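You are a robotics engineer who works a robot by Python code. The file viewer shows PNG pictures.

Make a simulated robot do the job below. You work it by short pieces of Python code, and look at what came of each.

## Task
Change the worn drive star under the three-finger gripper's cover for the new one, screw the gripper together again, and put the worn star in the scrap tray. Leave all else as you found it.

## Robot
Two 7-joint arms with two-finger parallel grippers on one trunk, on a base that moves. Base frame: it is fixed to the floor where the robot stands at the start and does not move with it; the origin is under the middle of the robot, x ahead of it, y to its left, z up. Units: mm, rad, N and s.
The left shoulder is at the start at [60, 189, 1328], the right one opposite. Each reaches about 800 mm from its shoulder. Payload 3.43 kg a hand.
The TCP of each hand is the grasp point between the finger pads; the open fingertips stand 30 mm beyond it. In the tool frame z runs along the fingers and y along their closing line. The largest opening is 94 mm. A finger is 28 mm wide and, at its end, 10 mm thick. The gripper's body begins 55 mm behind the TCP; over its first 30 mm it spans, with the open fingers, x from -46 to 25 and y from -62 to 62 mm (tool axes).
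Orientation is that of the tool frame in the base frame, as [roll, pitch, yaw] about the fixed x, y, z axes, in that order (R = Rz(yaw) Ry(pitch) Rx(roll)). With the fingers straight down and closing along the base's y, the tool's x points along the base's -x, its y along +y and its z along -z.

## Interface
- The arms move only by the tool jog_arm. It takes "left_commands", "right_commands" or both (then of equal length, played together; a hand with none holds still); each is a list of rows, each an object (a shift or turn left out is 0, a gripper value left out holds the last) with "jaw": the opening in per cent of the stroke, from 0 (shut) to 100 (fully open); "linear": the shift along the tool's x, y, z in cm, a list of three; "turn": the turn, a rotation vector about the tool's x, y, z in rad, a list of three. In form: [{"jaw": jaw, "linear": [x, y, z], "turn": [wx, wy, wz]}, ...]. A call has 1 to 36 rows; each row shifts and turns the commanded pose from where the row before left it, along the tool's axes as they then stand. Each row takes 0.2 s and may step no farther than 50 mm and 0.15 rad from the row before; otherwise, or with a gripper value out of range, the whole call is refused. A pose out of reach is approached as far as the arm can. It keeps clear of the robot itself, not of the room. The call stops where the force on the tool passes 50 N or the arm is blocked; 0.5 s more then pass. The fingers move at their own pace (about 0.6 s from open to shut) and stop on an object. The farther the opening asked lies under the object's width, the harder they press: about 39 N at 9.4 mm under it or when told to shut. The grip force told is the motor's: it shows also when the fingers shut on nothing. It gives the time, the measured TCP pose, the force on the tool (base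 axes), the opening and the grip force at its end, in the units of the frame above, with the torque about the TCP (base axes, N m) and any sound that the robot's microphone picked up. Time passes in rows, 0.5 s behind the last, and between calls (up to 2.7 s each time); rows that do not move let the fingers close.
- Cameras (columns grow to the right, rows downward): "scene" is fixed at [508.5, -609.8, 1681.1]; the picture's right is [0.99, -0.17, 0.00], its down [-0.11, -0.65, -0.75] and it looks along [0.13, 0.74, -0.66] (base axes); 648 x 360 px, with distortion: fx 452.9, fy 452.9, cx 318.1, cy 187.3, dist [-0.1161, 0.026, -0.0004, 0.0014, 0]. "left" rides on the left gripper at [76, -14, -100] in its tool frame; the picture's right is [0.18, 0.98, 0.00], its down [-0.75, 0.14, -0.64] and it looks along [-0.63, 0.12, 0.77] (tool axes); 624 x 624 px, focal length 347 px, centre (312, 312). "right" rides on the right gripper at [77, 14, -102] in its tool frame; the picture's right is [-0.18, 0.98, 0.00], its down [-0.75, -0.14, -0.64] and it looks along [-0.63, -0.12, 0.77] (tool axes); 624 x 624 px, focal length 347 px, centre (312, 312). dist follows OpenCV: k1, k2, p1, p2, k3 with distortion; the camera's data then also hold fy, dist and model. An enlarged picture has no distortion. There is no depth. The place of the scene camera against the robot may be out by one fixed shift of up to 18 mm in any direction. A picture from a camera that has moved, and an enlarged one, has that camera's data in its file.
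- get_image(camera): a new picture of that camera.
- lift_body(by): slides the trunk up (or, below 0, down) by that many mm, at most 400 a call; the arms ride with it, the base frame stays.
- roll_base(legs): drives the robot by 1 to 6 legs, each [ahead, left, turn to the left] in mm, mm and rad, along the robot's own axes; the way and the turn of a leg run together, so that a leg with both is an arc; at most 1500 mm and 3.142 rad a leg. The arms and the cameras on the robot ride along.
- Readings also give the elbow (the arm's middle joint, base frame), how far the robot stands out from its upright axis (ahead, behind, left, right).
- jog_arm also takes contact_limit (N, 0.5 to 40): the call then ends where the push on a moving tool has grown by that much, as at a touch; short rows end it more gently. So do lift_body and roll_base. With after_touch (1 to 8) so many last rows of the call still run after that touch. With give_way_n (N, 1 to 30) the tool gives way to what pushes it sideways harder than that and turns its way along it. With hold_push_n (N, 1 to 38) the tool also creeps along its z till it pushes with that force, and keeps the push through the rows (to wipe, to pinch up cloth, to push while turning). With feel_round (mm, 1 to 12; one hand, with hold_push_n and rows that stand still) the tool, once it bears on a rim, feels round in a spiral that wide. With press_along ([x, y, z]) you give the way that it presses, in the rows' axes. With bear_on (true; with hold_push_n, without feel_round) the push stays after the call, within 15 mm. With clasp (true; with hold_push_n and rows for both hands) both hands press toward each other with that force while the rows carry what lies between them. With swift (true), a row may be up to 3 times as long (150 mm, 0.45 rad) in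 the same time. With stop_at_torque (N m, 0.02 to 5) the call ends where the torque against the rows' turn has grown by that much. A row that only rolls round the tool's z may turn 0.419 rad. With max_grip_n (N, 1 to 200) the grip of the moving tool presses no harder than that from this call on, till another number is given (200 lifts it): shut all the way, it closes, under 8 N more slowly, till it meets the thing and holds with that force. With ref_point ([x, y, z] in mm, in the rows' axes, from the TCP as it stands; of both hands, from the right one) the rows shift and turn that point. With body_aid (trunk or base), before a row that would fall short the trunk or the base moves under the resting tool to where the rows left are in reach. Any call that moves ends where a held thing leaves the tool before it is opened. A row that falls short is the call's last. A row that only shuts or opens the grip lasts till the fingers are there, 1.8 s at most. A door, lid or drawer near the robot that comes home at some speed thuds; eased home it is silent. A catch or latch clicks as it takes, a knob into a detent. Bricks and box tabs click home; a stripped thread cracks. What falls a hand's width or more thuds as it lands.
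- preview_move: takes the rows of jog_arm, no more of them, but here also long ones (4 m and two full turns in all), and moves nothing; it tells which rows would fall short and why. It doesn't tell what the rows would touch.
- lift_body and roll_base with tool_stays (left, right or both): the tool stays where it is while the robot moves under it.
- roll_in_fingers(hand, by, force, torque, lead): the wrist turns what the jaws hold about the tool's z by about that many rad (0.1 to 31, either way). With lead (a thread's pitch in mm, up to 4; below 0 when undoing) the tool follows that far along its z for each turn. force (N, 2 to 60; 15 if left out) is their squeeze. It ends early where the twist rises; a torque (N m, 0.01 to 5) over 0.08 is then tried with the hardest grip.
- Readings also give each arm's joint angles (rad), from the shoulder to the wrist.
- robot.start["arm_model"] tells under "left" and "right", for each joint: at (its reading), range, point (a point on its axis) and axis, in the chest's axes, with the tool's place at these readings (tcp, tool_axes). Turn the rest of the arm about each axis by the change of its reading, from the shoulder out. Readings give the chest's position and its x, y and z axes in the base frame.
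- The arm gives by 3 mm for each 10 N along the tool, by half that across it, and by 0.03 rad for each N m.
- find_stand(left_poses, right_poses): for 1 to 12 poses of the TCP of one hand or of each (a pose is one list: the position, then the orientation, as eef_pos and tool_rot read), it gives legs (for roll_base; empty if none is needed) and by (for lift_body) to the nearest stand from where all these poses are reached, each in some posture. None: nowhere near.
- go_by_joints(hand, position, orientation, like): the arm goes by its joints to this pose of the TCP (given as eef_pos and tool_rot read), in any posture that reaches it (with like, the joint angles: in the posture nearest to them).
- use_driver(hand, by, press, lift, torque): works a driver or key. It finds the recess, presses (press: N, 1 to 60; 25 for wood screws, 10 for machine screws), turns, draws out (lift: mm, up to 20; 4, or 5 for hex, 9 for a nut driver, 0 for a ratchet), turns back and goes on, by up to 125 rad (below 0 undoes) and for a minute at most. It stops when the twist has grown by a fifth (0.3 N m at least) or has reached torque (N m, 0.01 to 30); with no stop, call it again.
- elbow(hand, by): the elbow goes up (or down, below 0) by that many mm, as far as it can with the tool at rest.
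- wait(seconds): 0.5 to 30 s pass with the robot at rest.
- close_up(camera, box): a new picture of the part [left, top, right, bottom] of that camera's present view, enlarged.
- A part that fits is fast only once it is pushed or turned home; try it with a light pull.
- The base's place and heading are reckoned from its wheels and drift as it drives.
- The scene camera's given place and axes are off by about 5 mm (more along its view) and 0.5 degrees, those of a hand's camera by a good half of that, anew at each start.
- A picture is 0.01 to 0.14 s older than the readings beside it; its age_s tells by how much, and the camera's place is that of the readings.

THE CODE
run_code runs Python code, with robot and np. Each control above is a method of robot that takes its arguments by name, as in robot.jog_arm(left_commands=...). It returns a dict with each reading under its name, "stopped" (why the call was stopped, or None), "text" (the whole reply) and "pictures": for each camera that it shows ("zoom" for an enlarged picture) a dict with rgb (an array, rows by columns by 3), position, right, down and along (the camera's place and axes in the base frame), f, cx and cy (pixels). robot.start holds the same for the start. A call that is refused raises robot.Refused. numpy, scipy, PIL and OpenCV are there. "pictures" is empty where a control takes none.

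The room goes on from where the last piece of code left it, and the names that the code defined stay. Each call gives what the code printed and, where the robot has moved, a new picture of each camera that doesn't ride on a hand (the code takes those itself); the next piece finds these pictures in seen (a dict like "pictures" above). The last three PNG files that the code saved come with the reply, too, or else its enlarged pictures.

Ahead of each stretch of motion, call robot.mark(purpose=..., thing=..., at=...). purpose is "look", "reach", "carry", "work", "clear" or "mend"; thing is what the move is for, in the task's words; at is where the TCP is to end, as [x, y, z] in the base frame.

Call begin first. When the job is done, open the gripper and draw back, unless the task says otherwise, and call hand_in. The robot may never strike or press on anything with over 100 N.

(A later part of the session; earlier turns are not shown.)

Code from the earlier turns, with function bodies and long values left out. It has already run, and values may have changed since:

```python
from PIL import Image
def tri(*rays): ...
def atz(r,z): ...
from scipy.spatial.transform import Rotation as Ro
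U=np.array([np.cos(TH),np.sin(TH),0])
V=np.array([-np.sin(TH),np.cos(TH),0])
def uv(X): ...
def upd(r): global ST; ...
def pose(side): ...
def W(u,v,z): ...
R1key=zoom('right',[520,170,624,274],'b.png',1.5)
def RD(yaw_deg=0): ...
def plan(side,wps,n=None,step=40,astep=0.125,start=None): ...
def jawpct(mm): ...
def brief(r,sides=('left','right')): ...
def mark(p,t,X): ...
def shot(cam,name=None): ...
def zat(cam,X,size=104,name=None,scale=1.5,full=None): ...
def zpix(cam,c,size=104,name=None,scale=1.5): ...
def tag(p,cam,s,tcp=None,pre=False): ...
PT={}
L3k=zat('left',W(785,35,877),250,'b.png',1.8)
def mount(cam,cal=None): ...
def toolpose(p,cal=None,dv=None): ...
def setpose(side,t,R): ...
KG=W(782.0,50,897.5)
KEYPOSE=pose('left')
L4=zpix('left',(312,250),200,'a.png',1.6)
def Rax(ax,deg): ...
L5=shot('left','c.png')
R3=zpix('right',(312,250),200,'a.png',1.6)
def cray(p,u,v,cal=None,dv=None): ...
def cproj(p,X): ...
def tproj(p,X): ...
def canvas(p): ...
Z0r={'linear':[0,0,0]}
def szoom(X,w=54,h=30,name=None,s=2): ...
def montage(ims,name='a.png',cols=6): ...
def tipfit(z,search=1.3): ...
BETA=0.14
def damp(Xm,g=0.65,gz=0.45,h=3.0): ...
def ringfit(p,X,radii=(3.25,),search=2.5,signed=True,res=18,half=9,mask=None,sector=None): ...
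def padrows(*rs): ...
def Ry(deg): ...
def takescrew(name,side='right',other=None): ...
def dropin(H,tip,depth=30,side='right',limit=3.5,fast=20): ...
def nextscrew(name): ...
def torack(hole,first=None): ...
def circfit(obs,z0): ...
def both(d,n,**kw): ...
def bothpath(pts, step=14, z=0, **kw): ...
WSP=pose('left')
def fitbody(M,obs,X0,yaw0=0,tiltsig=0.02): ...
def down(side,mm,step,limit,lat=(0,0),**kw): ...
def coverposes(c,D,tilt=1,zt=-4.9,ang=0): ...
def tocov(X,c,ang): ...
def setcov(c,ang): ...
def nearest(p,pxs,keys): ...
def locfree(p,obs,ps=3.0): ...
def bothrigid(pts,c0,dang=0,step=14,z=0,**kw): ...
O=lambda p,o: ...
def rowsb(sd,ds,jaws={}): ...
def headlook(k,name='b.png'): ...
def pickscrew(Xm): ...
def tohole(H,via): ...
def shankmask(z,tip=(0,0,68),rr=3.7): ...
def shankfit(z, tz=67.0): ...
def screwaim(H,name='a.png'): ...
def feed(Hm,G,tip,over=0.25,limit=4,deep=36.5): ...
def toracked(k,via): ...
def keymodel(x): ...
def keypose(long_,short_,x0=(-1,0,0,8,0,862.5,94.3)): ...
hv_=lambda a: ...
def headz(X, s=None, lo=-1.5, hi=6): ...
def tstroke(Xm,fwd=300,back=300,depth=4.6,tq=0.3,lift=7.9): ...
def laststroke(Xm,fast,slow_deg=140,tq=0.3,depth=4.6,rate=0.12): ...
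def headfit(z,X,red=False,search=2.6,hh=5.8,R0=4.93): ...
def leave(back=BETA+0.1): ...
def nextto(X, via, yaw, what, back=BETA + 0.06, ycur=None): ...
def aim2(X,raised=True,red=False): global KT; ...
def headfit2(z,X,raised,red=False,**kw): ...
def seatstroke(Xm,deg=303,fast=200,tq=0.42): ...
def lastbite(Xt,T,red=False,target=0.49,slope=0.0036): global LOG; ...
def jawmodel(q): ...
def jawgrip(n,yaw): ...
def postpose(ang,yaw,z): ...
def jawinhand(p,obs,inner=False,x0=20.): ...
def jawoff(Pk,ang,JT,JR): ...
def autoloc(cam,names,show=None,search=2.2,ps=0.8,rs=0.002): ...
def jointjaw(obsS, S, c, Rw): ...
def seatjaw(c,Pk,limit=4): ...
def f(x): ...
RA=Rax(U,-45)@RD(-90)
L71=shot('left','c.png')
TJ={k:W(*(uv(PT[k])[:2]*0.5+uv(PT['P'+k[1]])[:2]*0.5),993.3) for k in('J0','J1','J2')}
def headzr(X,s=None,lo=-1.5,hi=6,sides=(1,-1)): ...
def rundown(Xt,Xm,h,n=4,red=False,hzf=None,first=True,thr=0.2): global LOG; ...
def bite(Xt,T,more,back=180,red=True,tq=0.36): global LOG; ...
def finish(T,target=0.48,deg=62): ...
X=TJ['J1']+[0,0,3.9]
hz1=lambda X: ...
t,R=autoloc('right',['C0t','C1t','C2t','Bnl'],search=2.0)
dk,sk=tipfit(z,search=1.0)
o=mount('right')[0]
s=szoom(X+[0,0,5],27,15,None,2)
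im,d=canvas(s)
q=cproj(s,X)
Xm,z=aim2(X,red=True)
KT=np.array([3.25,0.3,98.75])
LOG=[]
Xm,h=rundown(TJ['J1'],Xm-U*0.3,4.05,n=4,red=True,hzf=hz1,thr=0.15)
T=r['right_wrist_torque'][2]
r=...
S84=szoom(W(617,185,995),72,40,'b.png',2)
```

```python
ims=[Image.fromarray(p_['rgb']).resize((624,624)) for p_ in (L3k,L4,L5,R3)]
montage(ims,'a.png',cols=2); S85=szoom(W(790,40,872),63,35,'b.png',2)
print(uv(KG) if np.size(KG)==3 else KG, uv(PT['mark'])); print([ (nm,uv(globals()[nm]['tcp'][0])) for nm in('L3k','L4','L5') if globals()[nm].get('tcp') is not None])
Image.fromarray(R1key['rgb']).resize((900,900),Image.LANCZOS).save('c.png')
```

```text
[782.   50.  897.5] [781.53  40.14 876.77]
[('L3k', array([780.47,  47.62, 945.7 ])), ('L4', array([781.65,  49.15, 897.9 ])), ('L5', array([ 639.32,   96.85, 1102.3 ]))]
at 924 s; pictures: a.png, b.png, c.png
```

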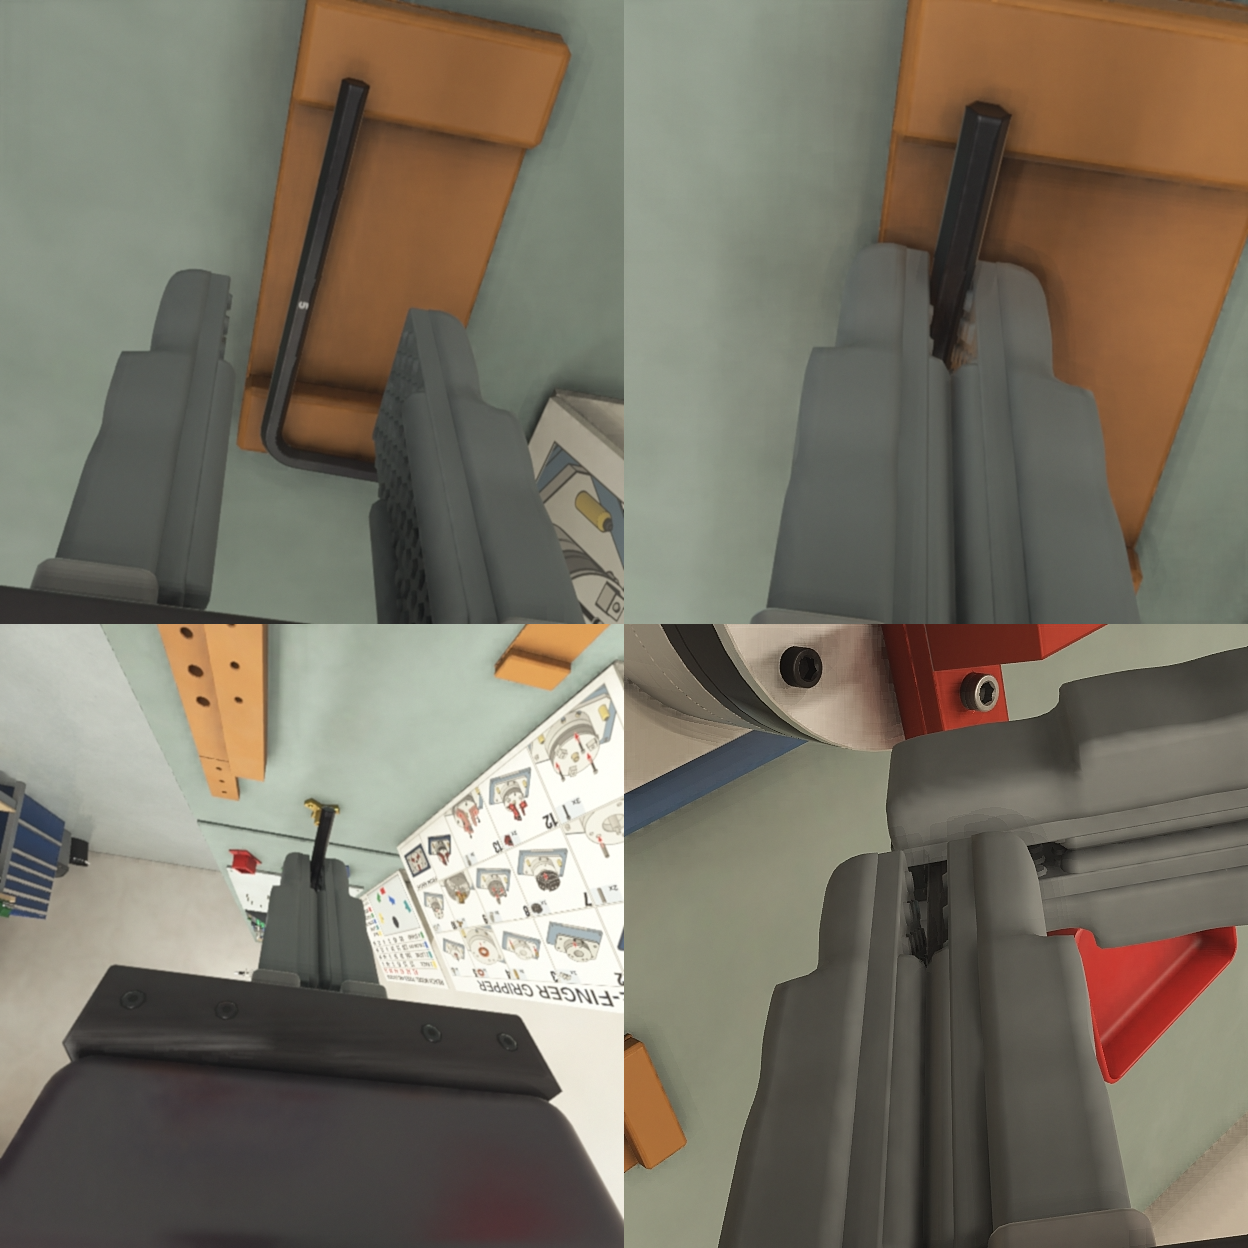

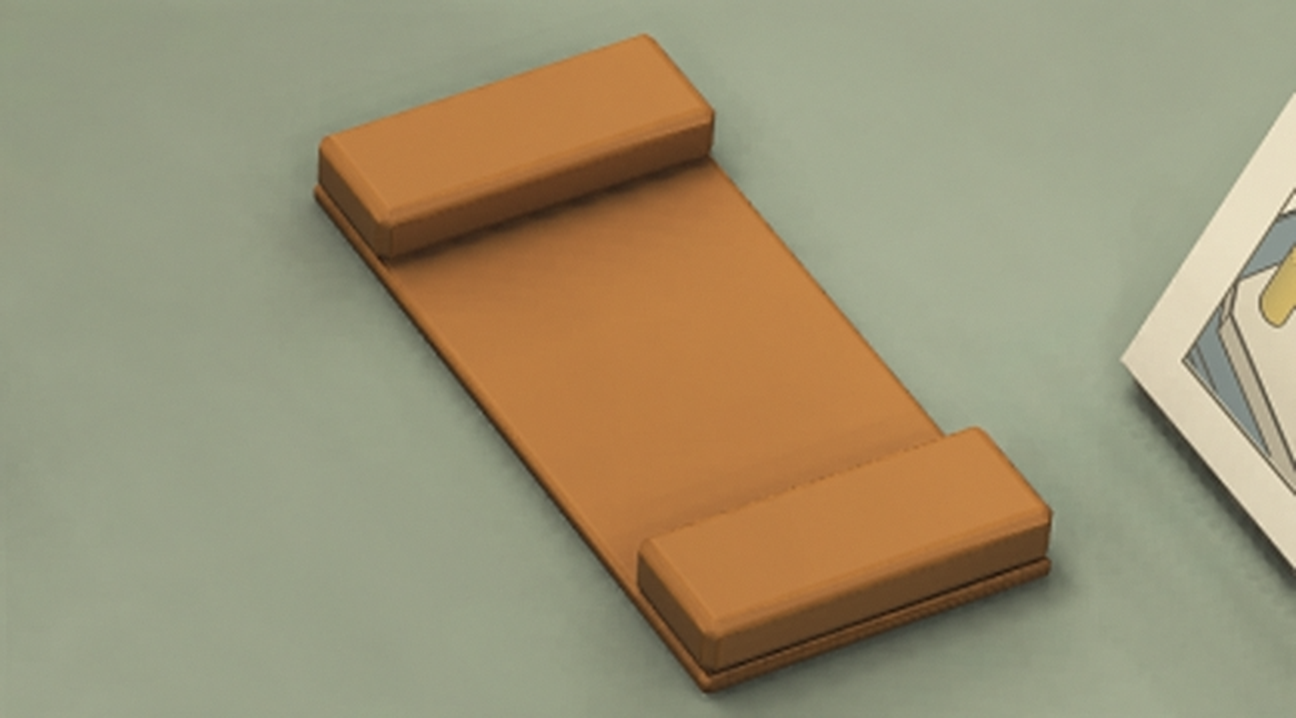

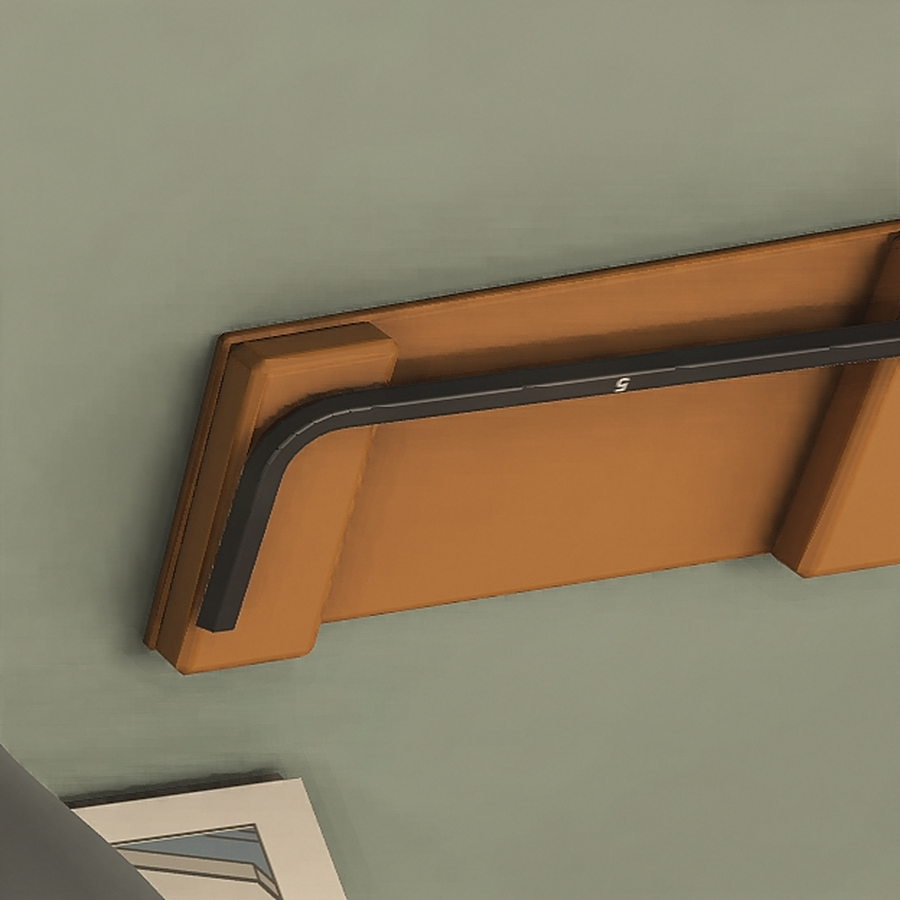

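```python
def handpts(side,op=20):
    P=[]
    for z_ in(30,0,-30,-55):
        for x_ in(-14,14):
            for y_ in(-1,1): P.append((x_,y_*(op/2+(10 if z_>20 else 20)),z_))
    for z_ in(-55,-85,-120):
        for x_ in(-46,-10,25):
            for y_ in(-62,-20,20,62): P.append((x_,y_,z_))
    for z_ in(-160,-200,-250,-300):
        for a in range(0,360,60): P.append((48*np.cos(np.radians(a)),48*np.sin(np.radians(a)),z_))
    c=mount(side)[0]
    for d in((0,0,0),(22,0,-15),(0,20,-10),(0,-20,-10),(10,0,-35)): P.append(tuple(c+d))
    return np.array(P,float)
def trace(side,rows,start=None):
    p,R=start or pose(side); out=[]
    for q in rows:
        p=p+R@np.array(q.get('linear',[0,0,0]))*10; R=R@Ro.from_rotvec(q.get('turn',[0,0,0])).as_matrix(); out.append((p,R))
    return out
from scipy.spatial.distance import cdist
RB=Rax(U,45)@RD(0); PB=W(637,36.5,1133)
kdir=(KT-np.array([0.3,0,7.5])); kdir/=np.linalg.norm(kdir)
kp=PB+RB@(KT-kdir*37.4); PAf=kp-RA[:,2]*23.9; PApre=PAf-RA[:,2]*32; print(uv(PAf),uv(PApre))
p,R=pose('right'); back=BETA+0.02; first=leave(back); st=(p-R[:,2]*8,R@Ro.from_rotvec([0,0,-back]).as_matrix())
rw=[(st[0]+[0,0,38]+W(-3,5,0),RD(-75)),(W(610,150,1150),Rax(U,15)@RD(-40)),(PB,RB)]
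rrows=first+plan('right',rw,step=36,start=st)
lw=[(W(650,270,1130),Rax(U,-34)@RD(-90)),(PApre,RA)]
n0=8; lrows=[Z0r]*n0+plan('left',lw,step=34); lrows[n0]={**lrows[n0],'jaw':jawpct(22)}
lrows,rrows=padrows(lrows,rrows); print(len(lrows))
tl,tr=trace('left',lrows),trace('right',rrows)
print([round(cdist(a[0]+handpts('left',30)@a[1].T,b[0]+handpts('right',5)@b[1].T).min()) for a,b in zip(tl,tr)])
print([uv(b[0]+b[1]@KT).round().tolist() for b in tr])
print(robot.preview_move(left_commands=lrows,right_commands=rrows)['text'])
```

```text
[ 634.72   96.84 1106.54] [ 634.72  119.47 1129.17]
19
[85, 87, 89, 92, 100, 117, 140, 158, 159, 147, 136, 125, 107, 90, 73, 57, 42, 30, 24]
[[595.0, 225.0, 992.0], [595.0, 225.0, 999.0], [593.0, 227.0, 1010.0], [592.0, 229.0, 1029.0], [591.0, 230.0, 1038.0], [593.0, 228.0, 1043.0], [597.0, 221.0, 1047.0], [600.0, 209.0, 1050.0], [603.0, 197.0, 1053.0], [606.0, 184.0, 1054.0], [610.0, 174.0, 1056.0], [615.0, 166.0, 1058.0], [619.0, 158.0, 1059.0], [623.0, 149.0, 1061.0], [626.0, 140.0, 1062.0], [629.0, 130.0, 1063.0], [631.0, 120.0, 1063.0], [633.0, 111.0, 1063.0], [633.0, 106.0, 1063.0]]
every row is in reach
at 924 s; pictures: scene
```

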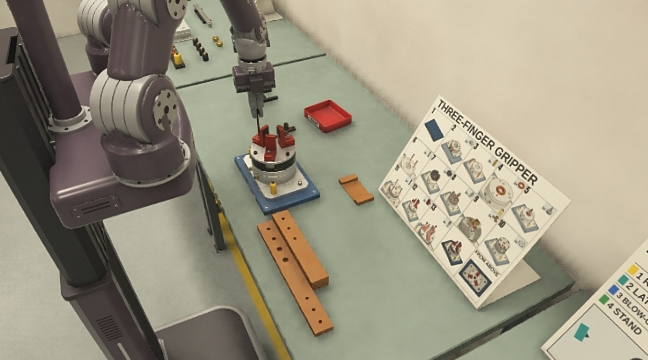

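```python
mark('carry','hex key',PB)
r=upd(robot.jog_arm(left_commands=lrows+[Z0r],right_commands=rrows+[Z0r])); brief(r)
L86=zpix('left',(312,230),200,'a.png',1.5); R86=zpix('right',(330,210),200,'b.png',1.5); S86=szoom(kp,72,40,'c.png',2)
tB,RBm=toolpose(R86); tA,RAm=toolpose(L86); tipw=tB+RBm@KT; topw=tB+RBm@(KT-kdir*60)
print('tip in left',RAm.T@(tipw-tA),'shank in left',RAm.T@(topw-tA),cproj(L86,tipw),cproj(L86,topw),tproj(R86,KT),cproj(S86,tipw))
```

```text
left uvz [ 637.2   119.46 1128.9 ] z-axis [0.0, -0.705, -0.709] yaw -89.95 open 22.0 grip 0.1 F [ 0.47  0.18 -0.2 ] T [0.025, 0.014, -0.01]
right uvz [ 637.08   35.6  1132.7 ] z-axis [0.003, 0.707, -0.707] yaw -0.33 open 4.0 grip 39.1 F [-0.45  0.24  0.9 ] T [-0.008, 0.044, -0.04]
t 929.4 stopped None ["left joints allow a turn about the tool's z of: [0.175, -5.934]", "right joints allow a turn about the tool's z of: [4.189, -2.094]"]
tip in left [36.93 -2.62 56.28] shank in left [-23.04  -0.67  56.21] [505.03 130.03] [420.56 651.8 ] [388.5  352.88] [575.26 431.29]
at 929 s; pictures: scene, a.png, b.png, c.png
```

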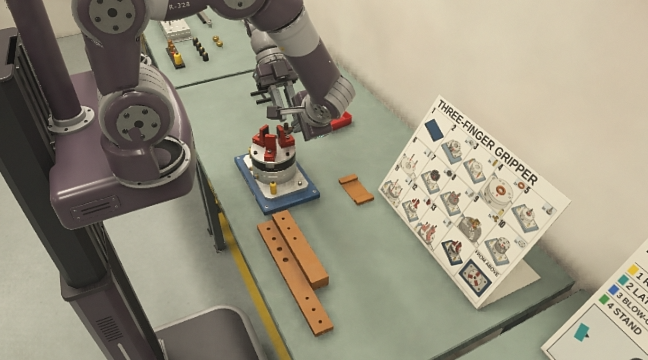

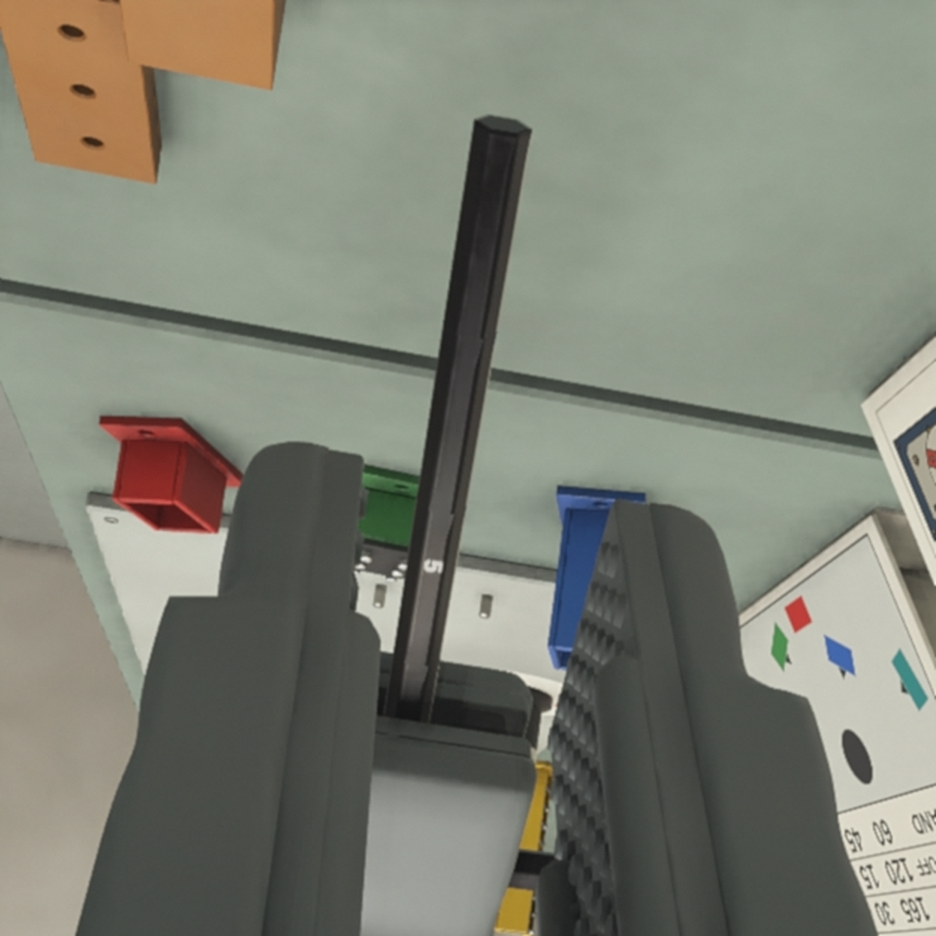

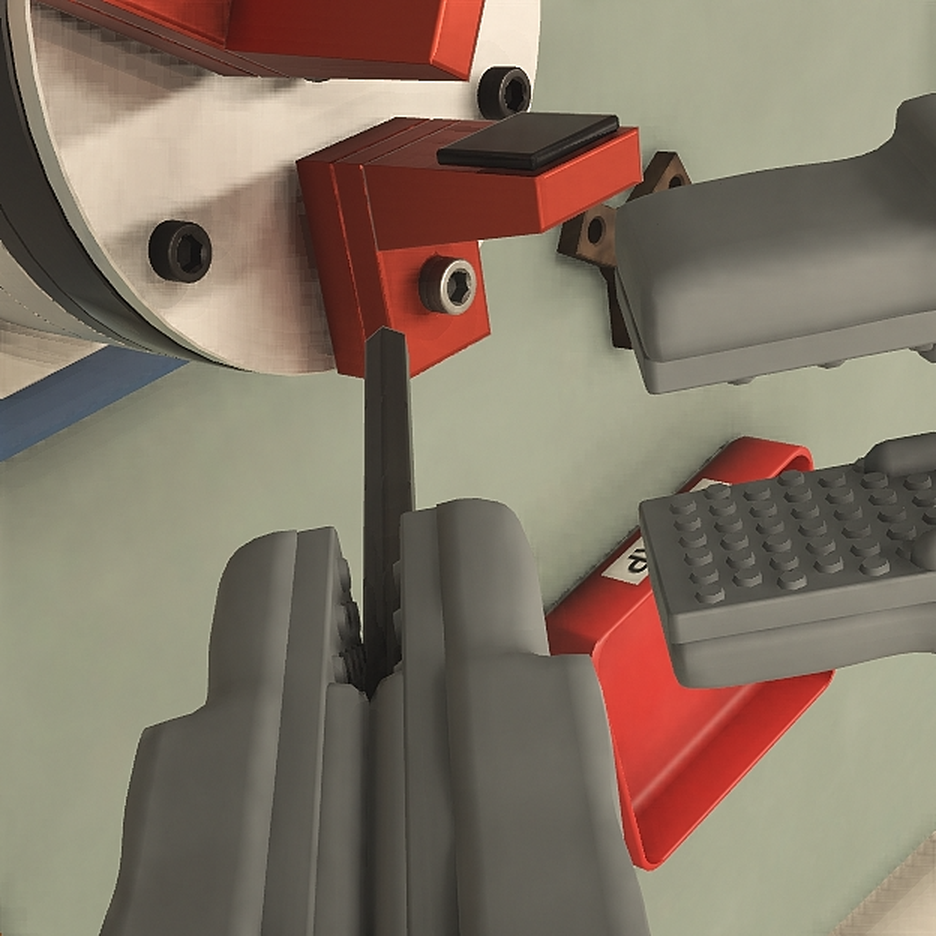

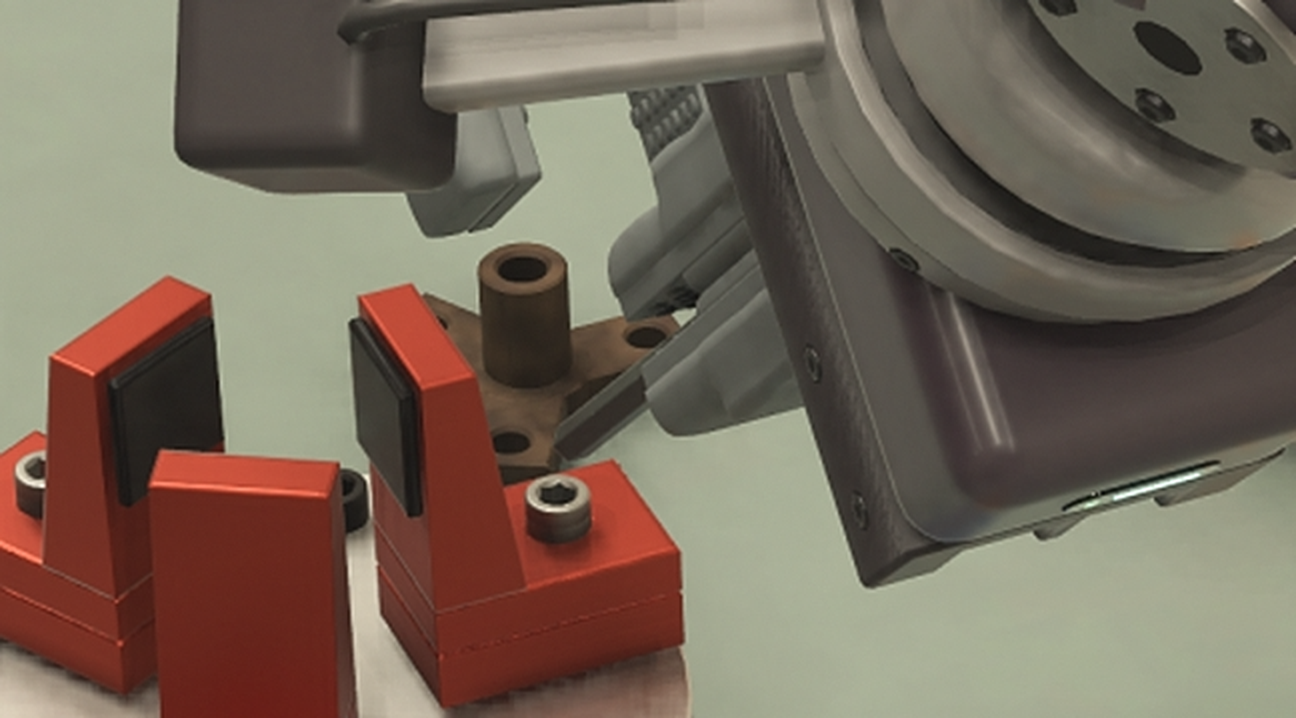

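```python
p,R=pose('left'); tg=(p+R@np.array([0,-1.7,32.6]),R@Ro.from_euler('z',-1.9,degrees=True).as_matrix())
mark('reach','hex key',tg[0])
rows=plan('left',[tg],step=14); rows[0]['jaw']=jawpct(16)
r=upd(robot.jog_arm(left_commands=rows+[{'jaw':0}]+[Z0r]*3,max_grip_n=22)); brief(r)
L87=zpix('left',(312,230),200,'a.png',1.5); R87=zpix('right',(330,210),200,'b.png',1.5)
print(tproj(L87,[37.4,0,23.9]))
```

```text
left uvz [ 633.91   95.1  1106.6 ] z-axis [-0.003, -0.704, -0.71] yaw -87.26 open 4.5 grip 23.9 F [0.69 0.21 0.1 ] T [-0.006, -0.019, 0.03]
right uvz [ 636.94   35.12 1132.9 ] z-axis [0.003, 0.707, -0.707] yaw -0.33 open 4.0 grip 38.9 F [-0.04 -0.51  0.9 ] T [-0.021, -0.036, -0.01]
t 932.2 stopped None ['left_mean force: [0.19, -0.46, -0.15]', 'right_mean force: [0.07, 0.21, 0.15]', "left joints allow a turn about the tool's z of: [0.175, -5.934]"]
[546.3  250.21]
at 932 s; pictures: scene, a.png, b.png
```

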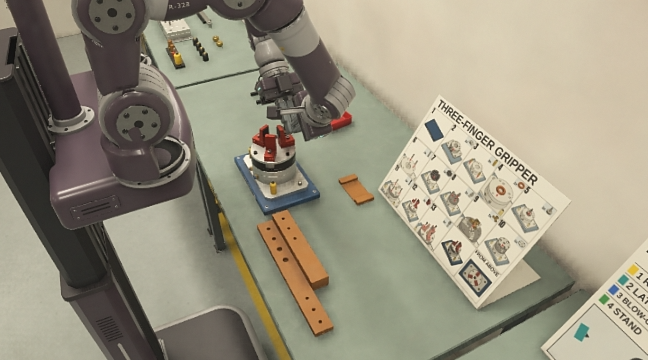

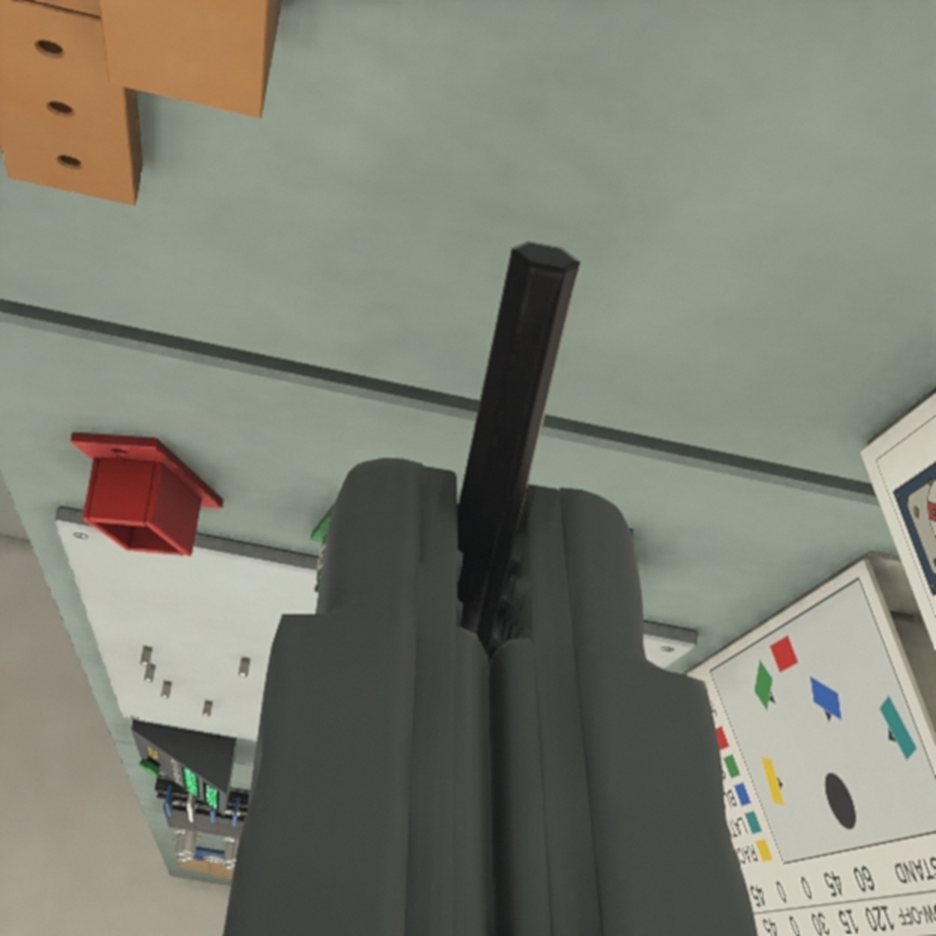

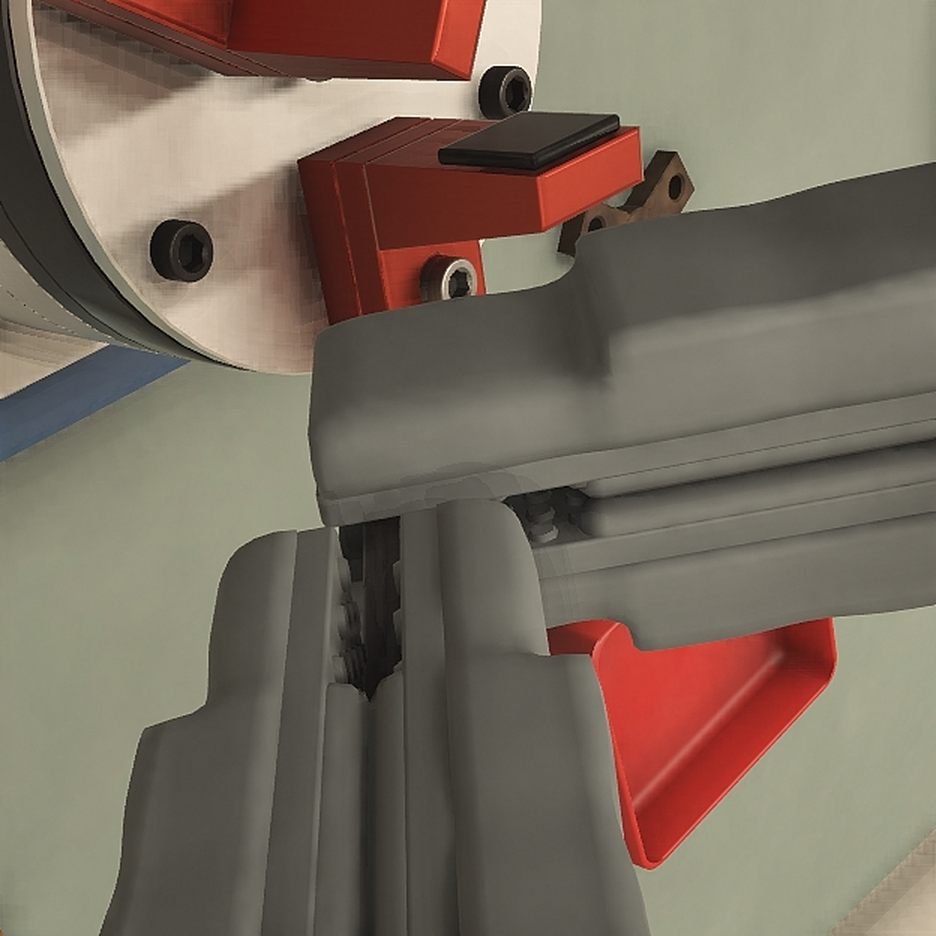

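```python
p,R=pose('right'); RF=W(580,-210,1170)
rrows=[{'jaw':jawpct(30)},Z0r]+plan('right',[(p-R[:,2]*48,None),(W(610,-100,1185),Rax(U,28)@RD(0)),(RF,Rax(U,8)@RD(0))],step=34)
KP_,KR_=KEYPOSE[0],RD(-92.1); hv=KP_+[0,0,12]
lrows=[Z0r]*6+plan('left',[(W(715,78,1045),Rax(U,-24)@RD(-90)),(W(776,52,950),KR_),(hv,KR_)],step=32)+[Z0r,Z0r]
lrows,rrows=padrows(lrows,rrows); rrows[7]={**rrows[7],'jaw':100.}; print(len(lrows))
tl,tr=trace('left',lrows),trace('right',rrows)
keyp=np.array([[37,0,24],[-54,0,24],[-54,34,24]],float)
print([round(cdist(a[0]+np.vstack([handpts('left',5),keyp])@a[1].T,b[0]+handpts('right',30 if i<7 else 94)@b[1].T).min()) for i,(a,b) in enumerate(zip(tl,tr))])
pv=robot.preview_move(left_commands=lrows,right_commands=rrows)['text']; print(pv)
if 'every row' in pv:
    mark('carry','hex key',KP_)
    r=upd(robot.jog_arm(left_commands=lrows,right_commands=rrows)); brief(r)
    L88=zpix('left',(312,230),260,'a.png',1.5); S88=szoom(W(790,40,880),72,40,'b.png',2)
    t,R=toolpose(L88); print(tproj(L88,[37,0,23.7]),[cproj(S88,t+R@k).round() for k in keyp])
```

```text
19
[19, 19, 26, 37, 50, 72, 104, 129, 159, 184, 206, 218, 214, 211, 215, 215, 216, 216, 216]
every row is in reach
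left uvz [782.57  49.82 909.8 ] z-axis [-0.003, -0.004, -1.0] yaw -91.96 open 4.5 grip 24.2 F [ 0.27 -1.22  0.5 ] T [-0.016, 0.015, 0.0]
right uvz [ 578.47 -211.08 1169.1 ] z-axis [0.002, 0.141, -0.99] yaw 0.07 open 94.1 grip 0.1 F [-0.25 -0.86  0.  ] T [-0.022, -0.004, 0.03]
t 937.1 stopped None ['left_mean force: [0.24, -0.01, -0.25]', 'right_mean force: [-0.19, 0.02, 0.28]', "left joints allow a turn about the tool's z of: [1.745, -4.014]", "right joints allow a turn about the tool's z of: [3.665, -2.269]"]
[527.49 304.92] [array([477., 169.]), array([756., 541.]), array([961., 478.])]
at 937 s; pictures: scene, a.png, b.png
```

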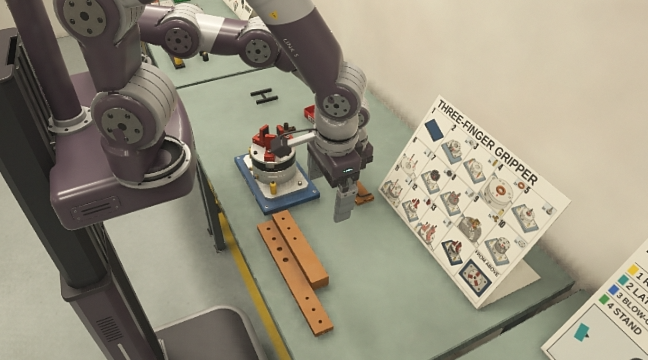

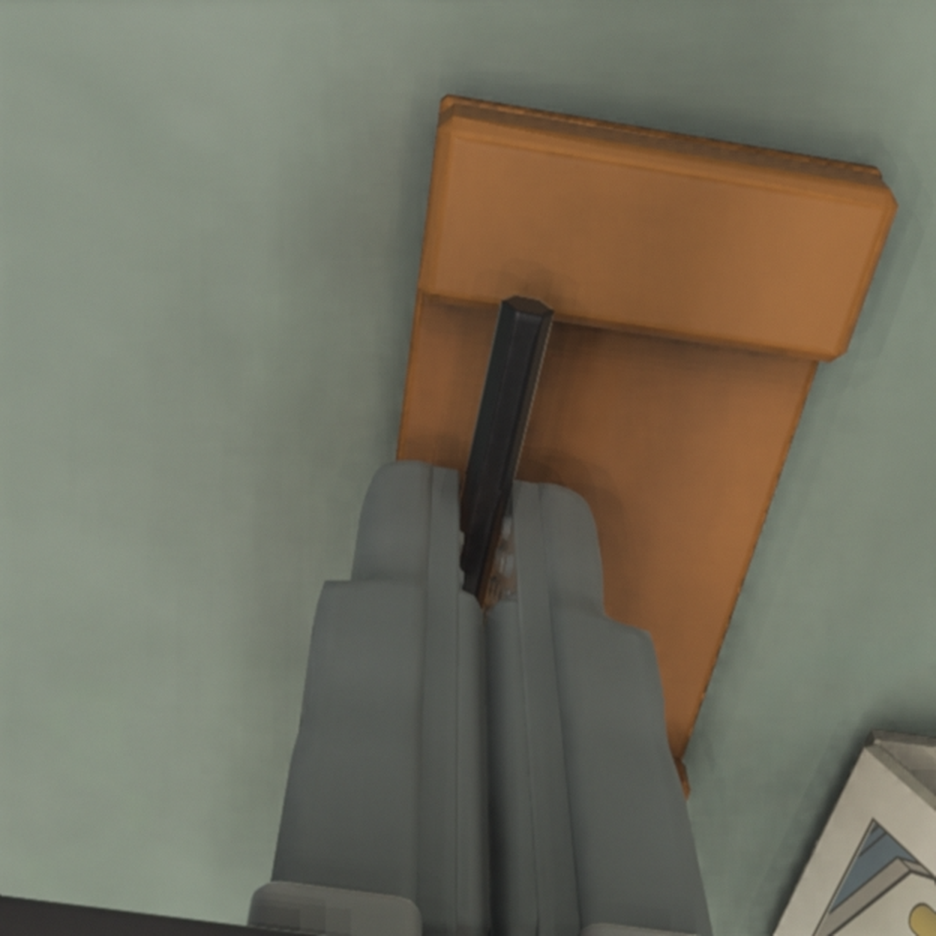

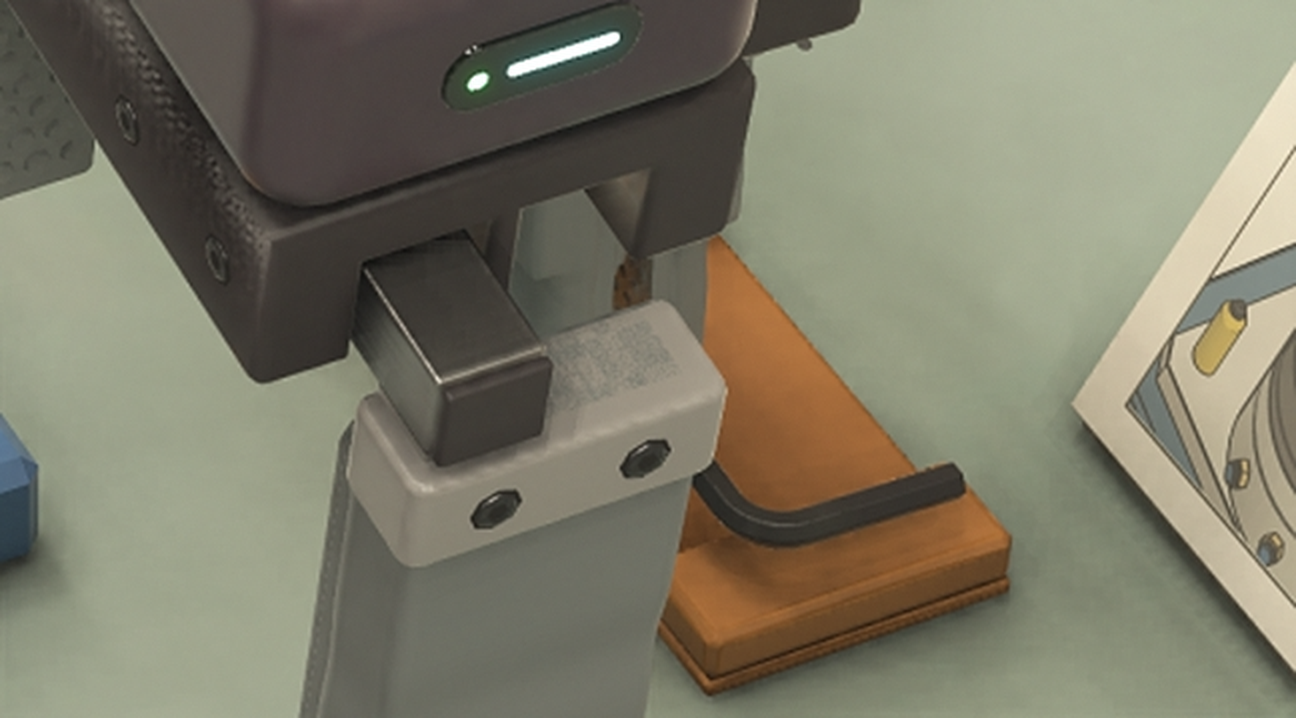

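```python
p,R=pose('left'); d=KP_-p; L=lambda x:{'linear':[float(v) for v in R.T@np.array(x)/10]}
rows=[L([d[0]*0.7,d[1]*0.7,-5]),L([0,0,-3])]+[L([0,0,-1.6])]*4
r=upd(robot.jog_arm(left_commands=rows,contact_limit=2.5)); brief(r,['left'])
L89=zpix('left',(312,230),260,'a.png',1.5); S89=szoom(W(790,40,880),72,40,'b.png',2)
tag(L71,'left',1)
hubw,e=tri(cray(S84,899,73),cray(L71,418,108)); print('worn hub',uv(hubw),e,uv(WSP[0]))
for nm,px in(('near -v corner',(497,200)),('far -v',(598,207)),('+v near',(575,36))): print(nm,uv(atz(cray(L71,*px),888)))
s=tag(dict(seen['scene']),'scene',1)
for px in((303,107),(327,99),(353,118),(328,128)): print(uv(atz(cray(s,*px),888)))
```

```text
left uvz [781.61  49.37 899.4 ] z-axis [-0.003, -0.002, -1.0] yaw -91.96 open 4.5 grip 24.6 F [ 0.1  -0.03  0.2 ] T [0.037, 0.02, -0.03]
t 938.8 stopped stopped in row 6 (left hand): the force on the tool changed by as much as was asked; the commanded pose now lies on the row's line, as far along as the tool got ["left joints allow a turn about the tool's z of: [1.745, -4.014]", "stopped in row 6 (left hand): the force on the tool changed by as much as was asked; the commanded pose now lies on the row's line, as far along as the tool got"]
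worn hub [735.44 387.88 888.25] [0.39, 0.39] [736.28 386.88 904.3 ]
near -v corner [845.5  321.48 888.  ]
far -v [941.92 334.76 888.  ]
+v near [811.91 449.89 888.  ]
[825.02 453.65 888.  ]
[919.25 464.45 888.  ]
[942.23 324.88 888.  ]
[844.85 309.52 888.  ]
at 939 s; pictures: scene, a.png, b.png
```

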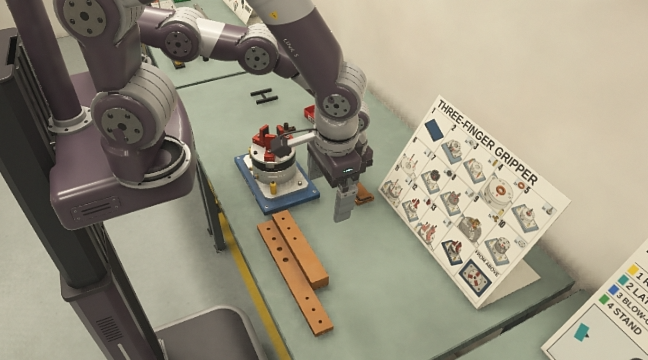

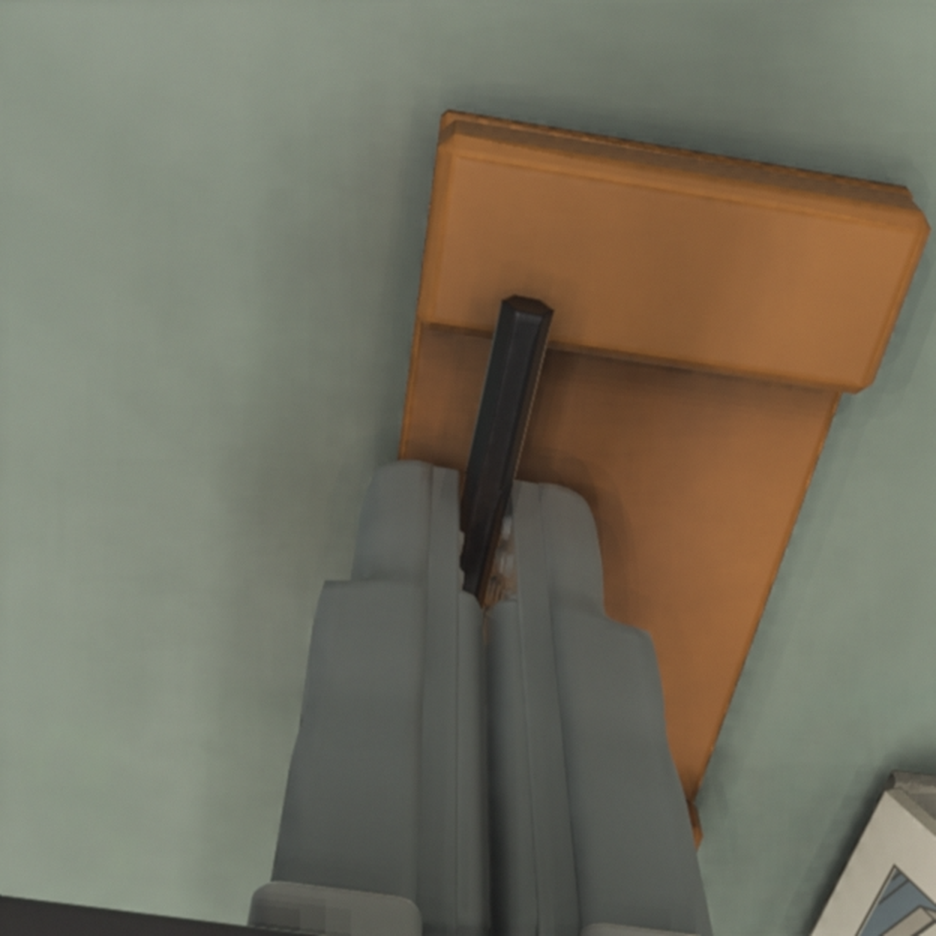

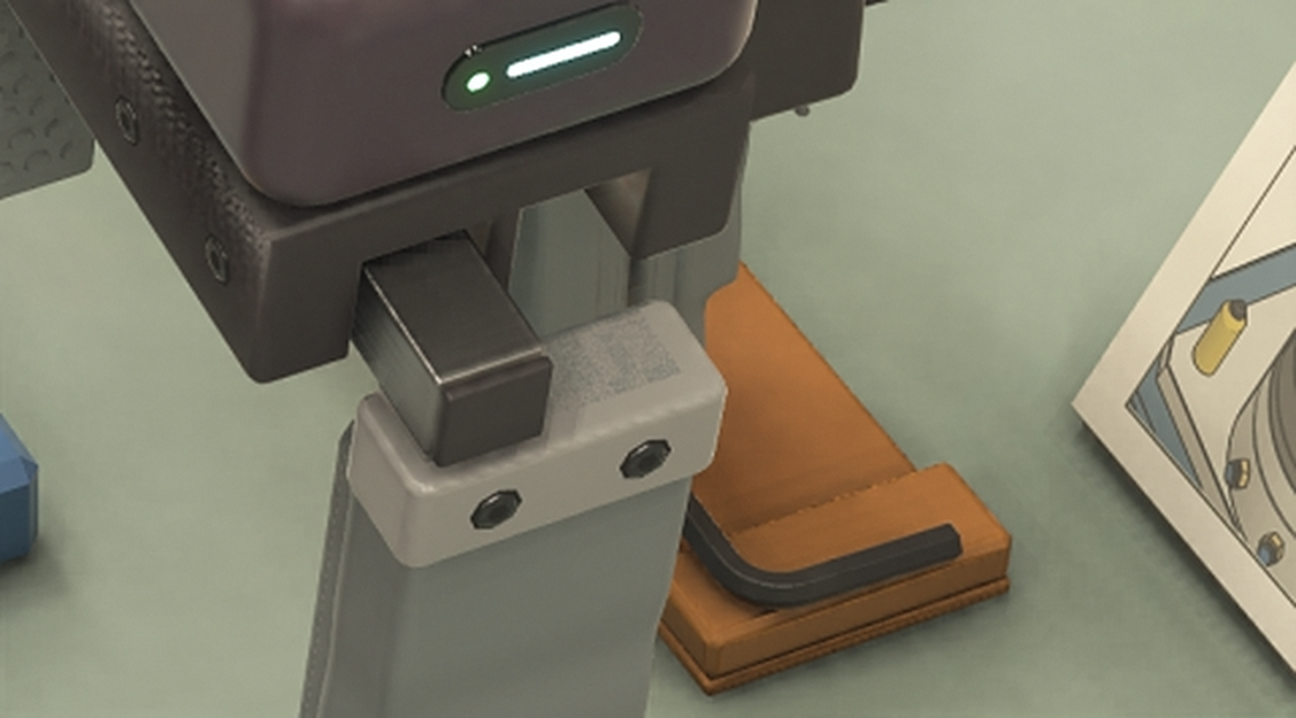

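```python
p,R=pose('left'); HW=W(735.5,387.7,888.2)
for tl_ in(0,-8,-14,-20):
    Rg=Rax(V,tl_)@RD(0); grip=HW-[0,0,6.5]-Rg[:,2]*(22.5+tl_*0.12); hv=grip+[0,0,30]
    w1=[(p+[0,0,30],None),(W(775,180,965),Rax(V,tl_/2)@RD(-55)),(hv+[0,0,14]-V*45,Rg),(hv,Rg)]
    dT=W(880,388,0)-W(735.5,387.7,0)
    w2=[(grip,Rg),(grip+[0,0,35]+U*15,Rg),(grip+dT*0.8+[0,0,45],Rg),(grip+dT+[0,0,30],Rg),(grip+dT+[0,0,2],Rg)]
    rows=plan('left',w1,step=45,astep=0.14)+plan('left',w2,step=45,start=w1[-1])
    pv=robot.preview_move(left_commands=rows[:36])['text']; print(tl_,len(rows),uv(grip),pv[:260])
    if 'every row' in pv and tl_!=0: break
```

```text
0 24 [735.5 387.7 904.2] left hand would fall short: row 22, 23 (row 22: joint 6 at its end (1 is at the shoulder); short by 16.0 mm and 0.0 rad; no clear posture reaches the last pose from here; it does with the base 100.0 mm ahead and 0.0 to the left; it does with the tool turned by
-8 24 [732.5  387.7  903.03] every row is in reach
at 939 s; pictures: scene
```

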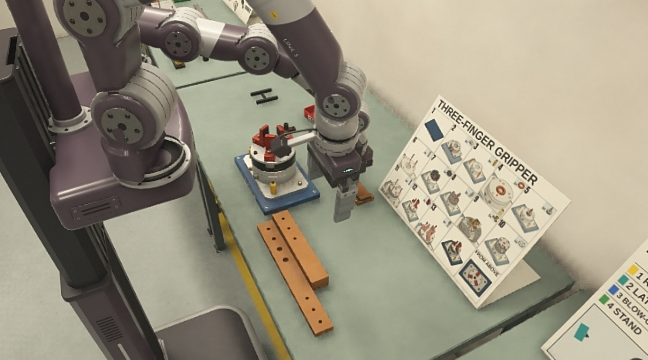

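```python
tl_=-11; Rg=Rax(V,tl_)@RD(0); grip=HW-[0,0,6.3]-Rg[:,2]*22.3; hv=grip+[0,0,24]; print(uv(grip))
w1=[(p+[0,0,26],None),(W(775,180,965),Rax(V,tl_/2)@RD(-55)),(hv+[0,0,14]-V*45,Rg),(hv,Rg)]
rows=[{'jaw':jawpct(20)},Z0r]+plan('left',w1,step=40,astep=0.13)+[Z0r]; rows[6]={**rows[6],'jaw':jawpct(32)}
pv=robot.preview_move(left_commands=rows)['text']; print(pv)
if 'every row' in pv:
    mark('reach','worn star',grip)
    r=upd(robot.jog_arm(left_commands=rows)); brief(r,['left'])
    L90=zat('left',HW,170,'a.png',1.5); S90=szoom(W(790,40,880),72,40,'b.png',2); shot('left','c.png')
    print(cproj(L90,HW)); Hm,sc=ringfit(L90,HW,radii=(5.1,7.5),signed=False,half=12,search=3); print(uv(Hm-HW),sc,cproj(L90,Hm))
```

```text
[731.24 387.7  903.79]
every row is in reach
left uvz [731.57 388.57 926.4 ] z-axis [0.193, -0.0, -0.981] yaw -0.27 open 31.7 grip 0.2 F [ 0.25  0.14 -0.4 ] T [-0.011, 0.034, -0.01]
t 943.4 stopped None ["left joints allow a turn about the tool's z of: [2.618, -5.411]"]
[472.05 491.27]
[ 0.85 -0.83  0.  ] 0.5750209944752227 [460.81 497.33]
at 943 s; pictures: scene, a.png, b.png, c.png
```

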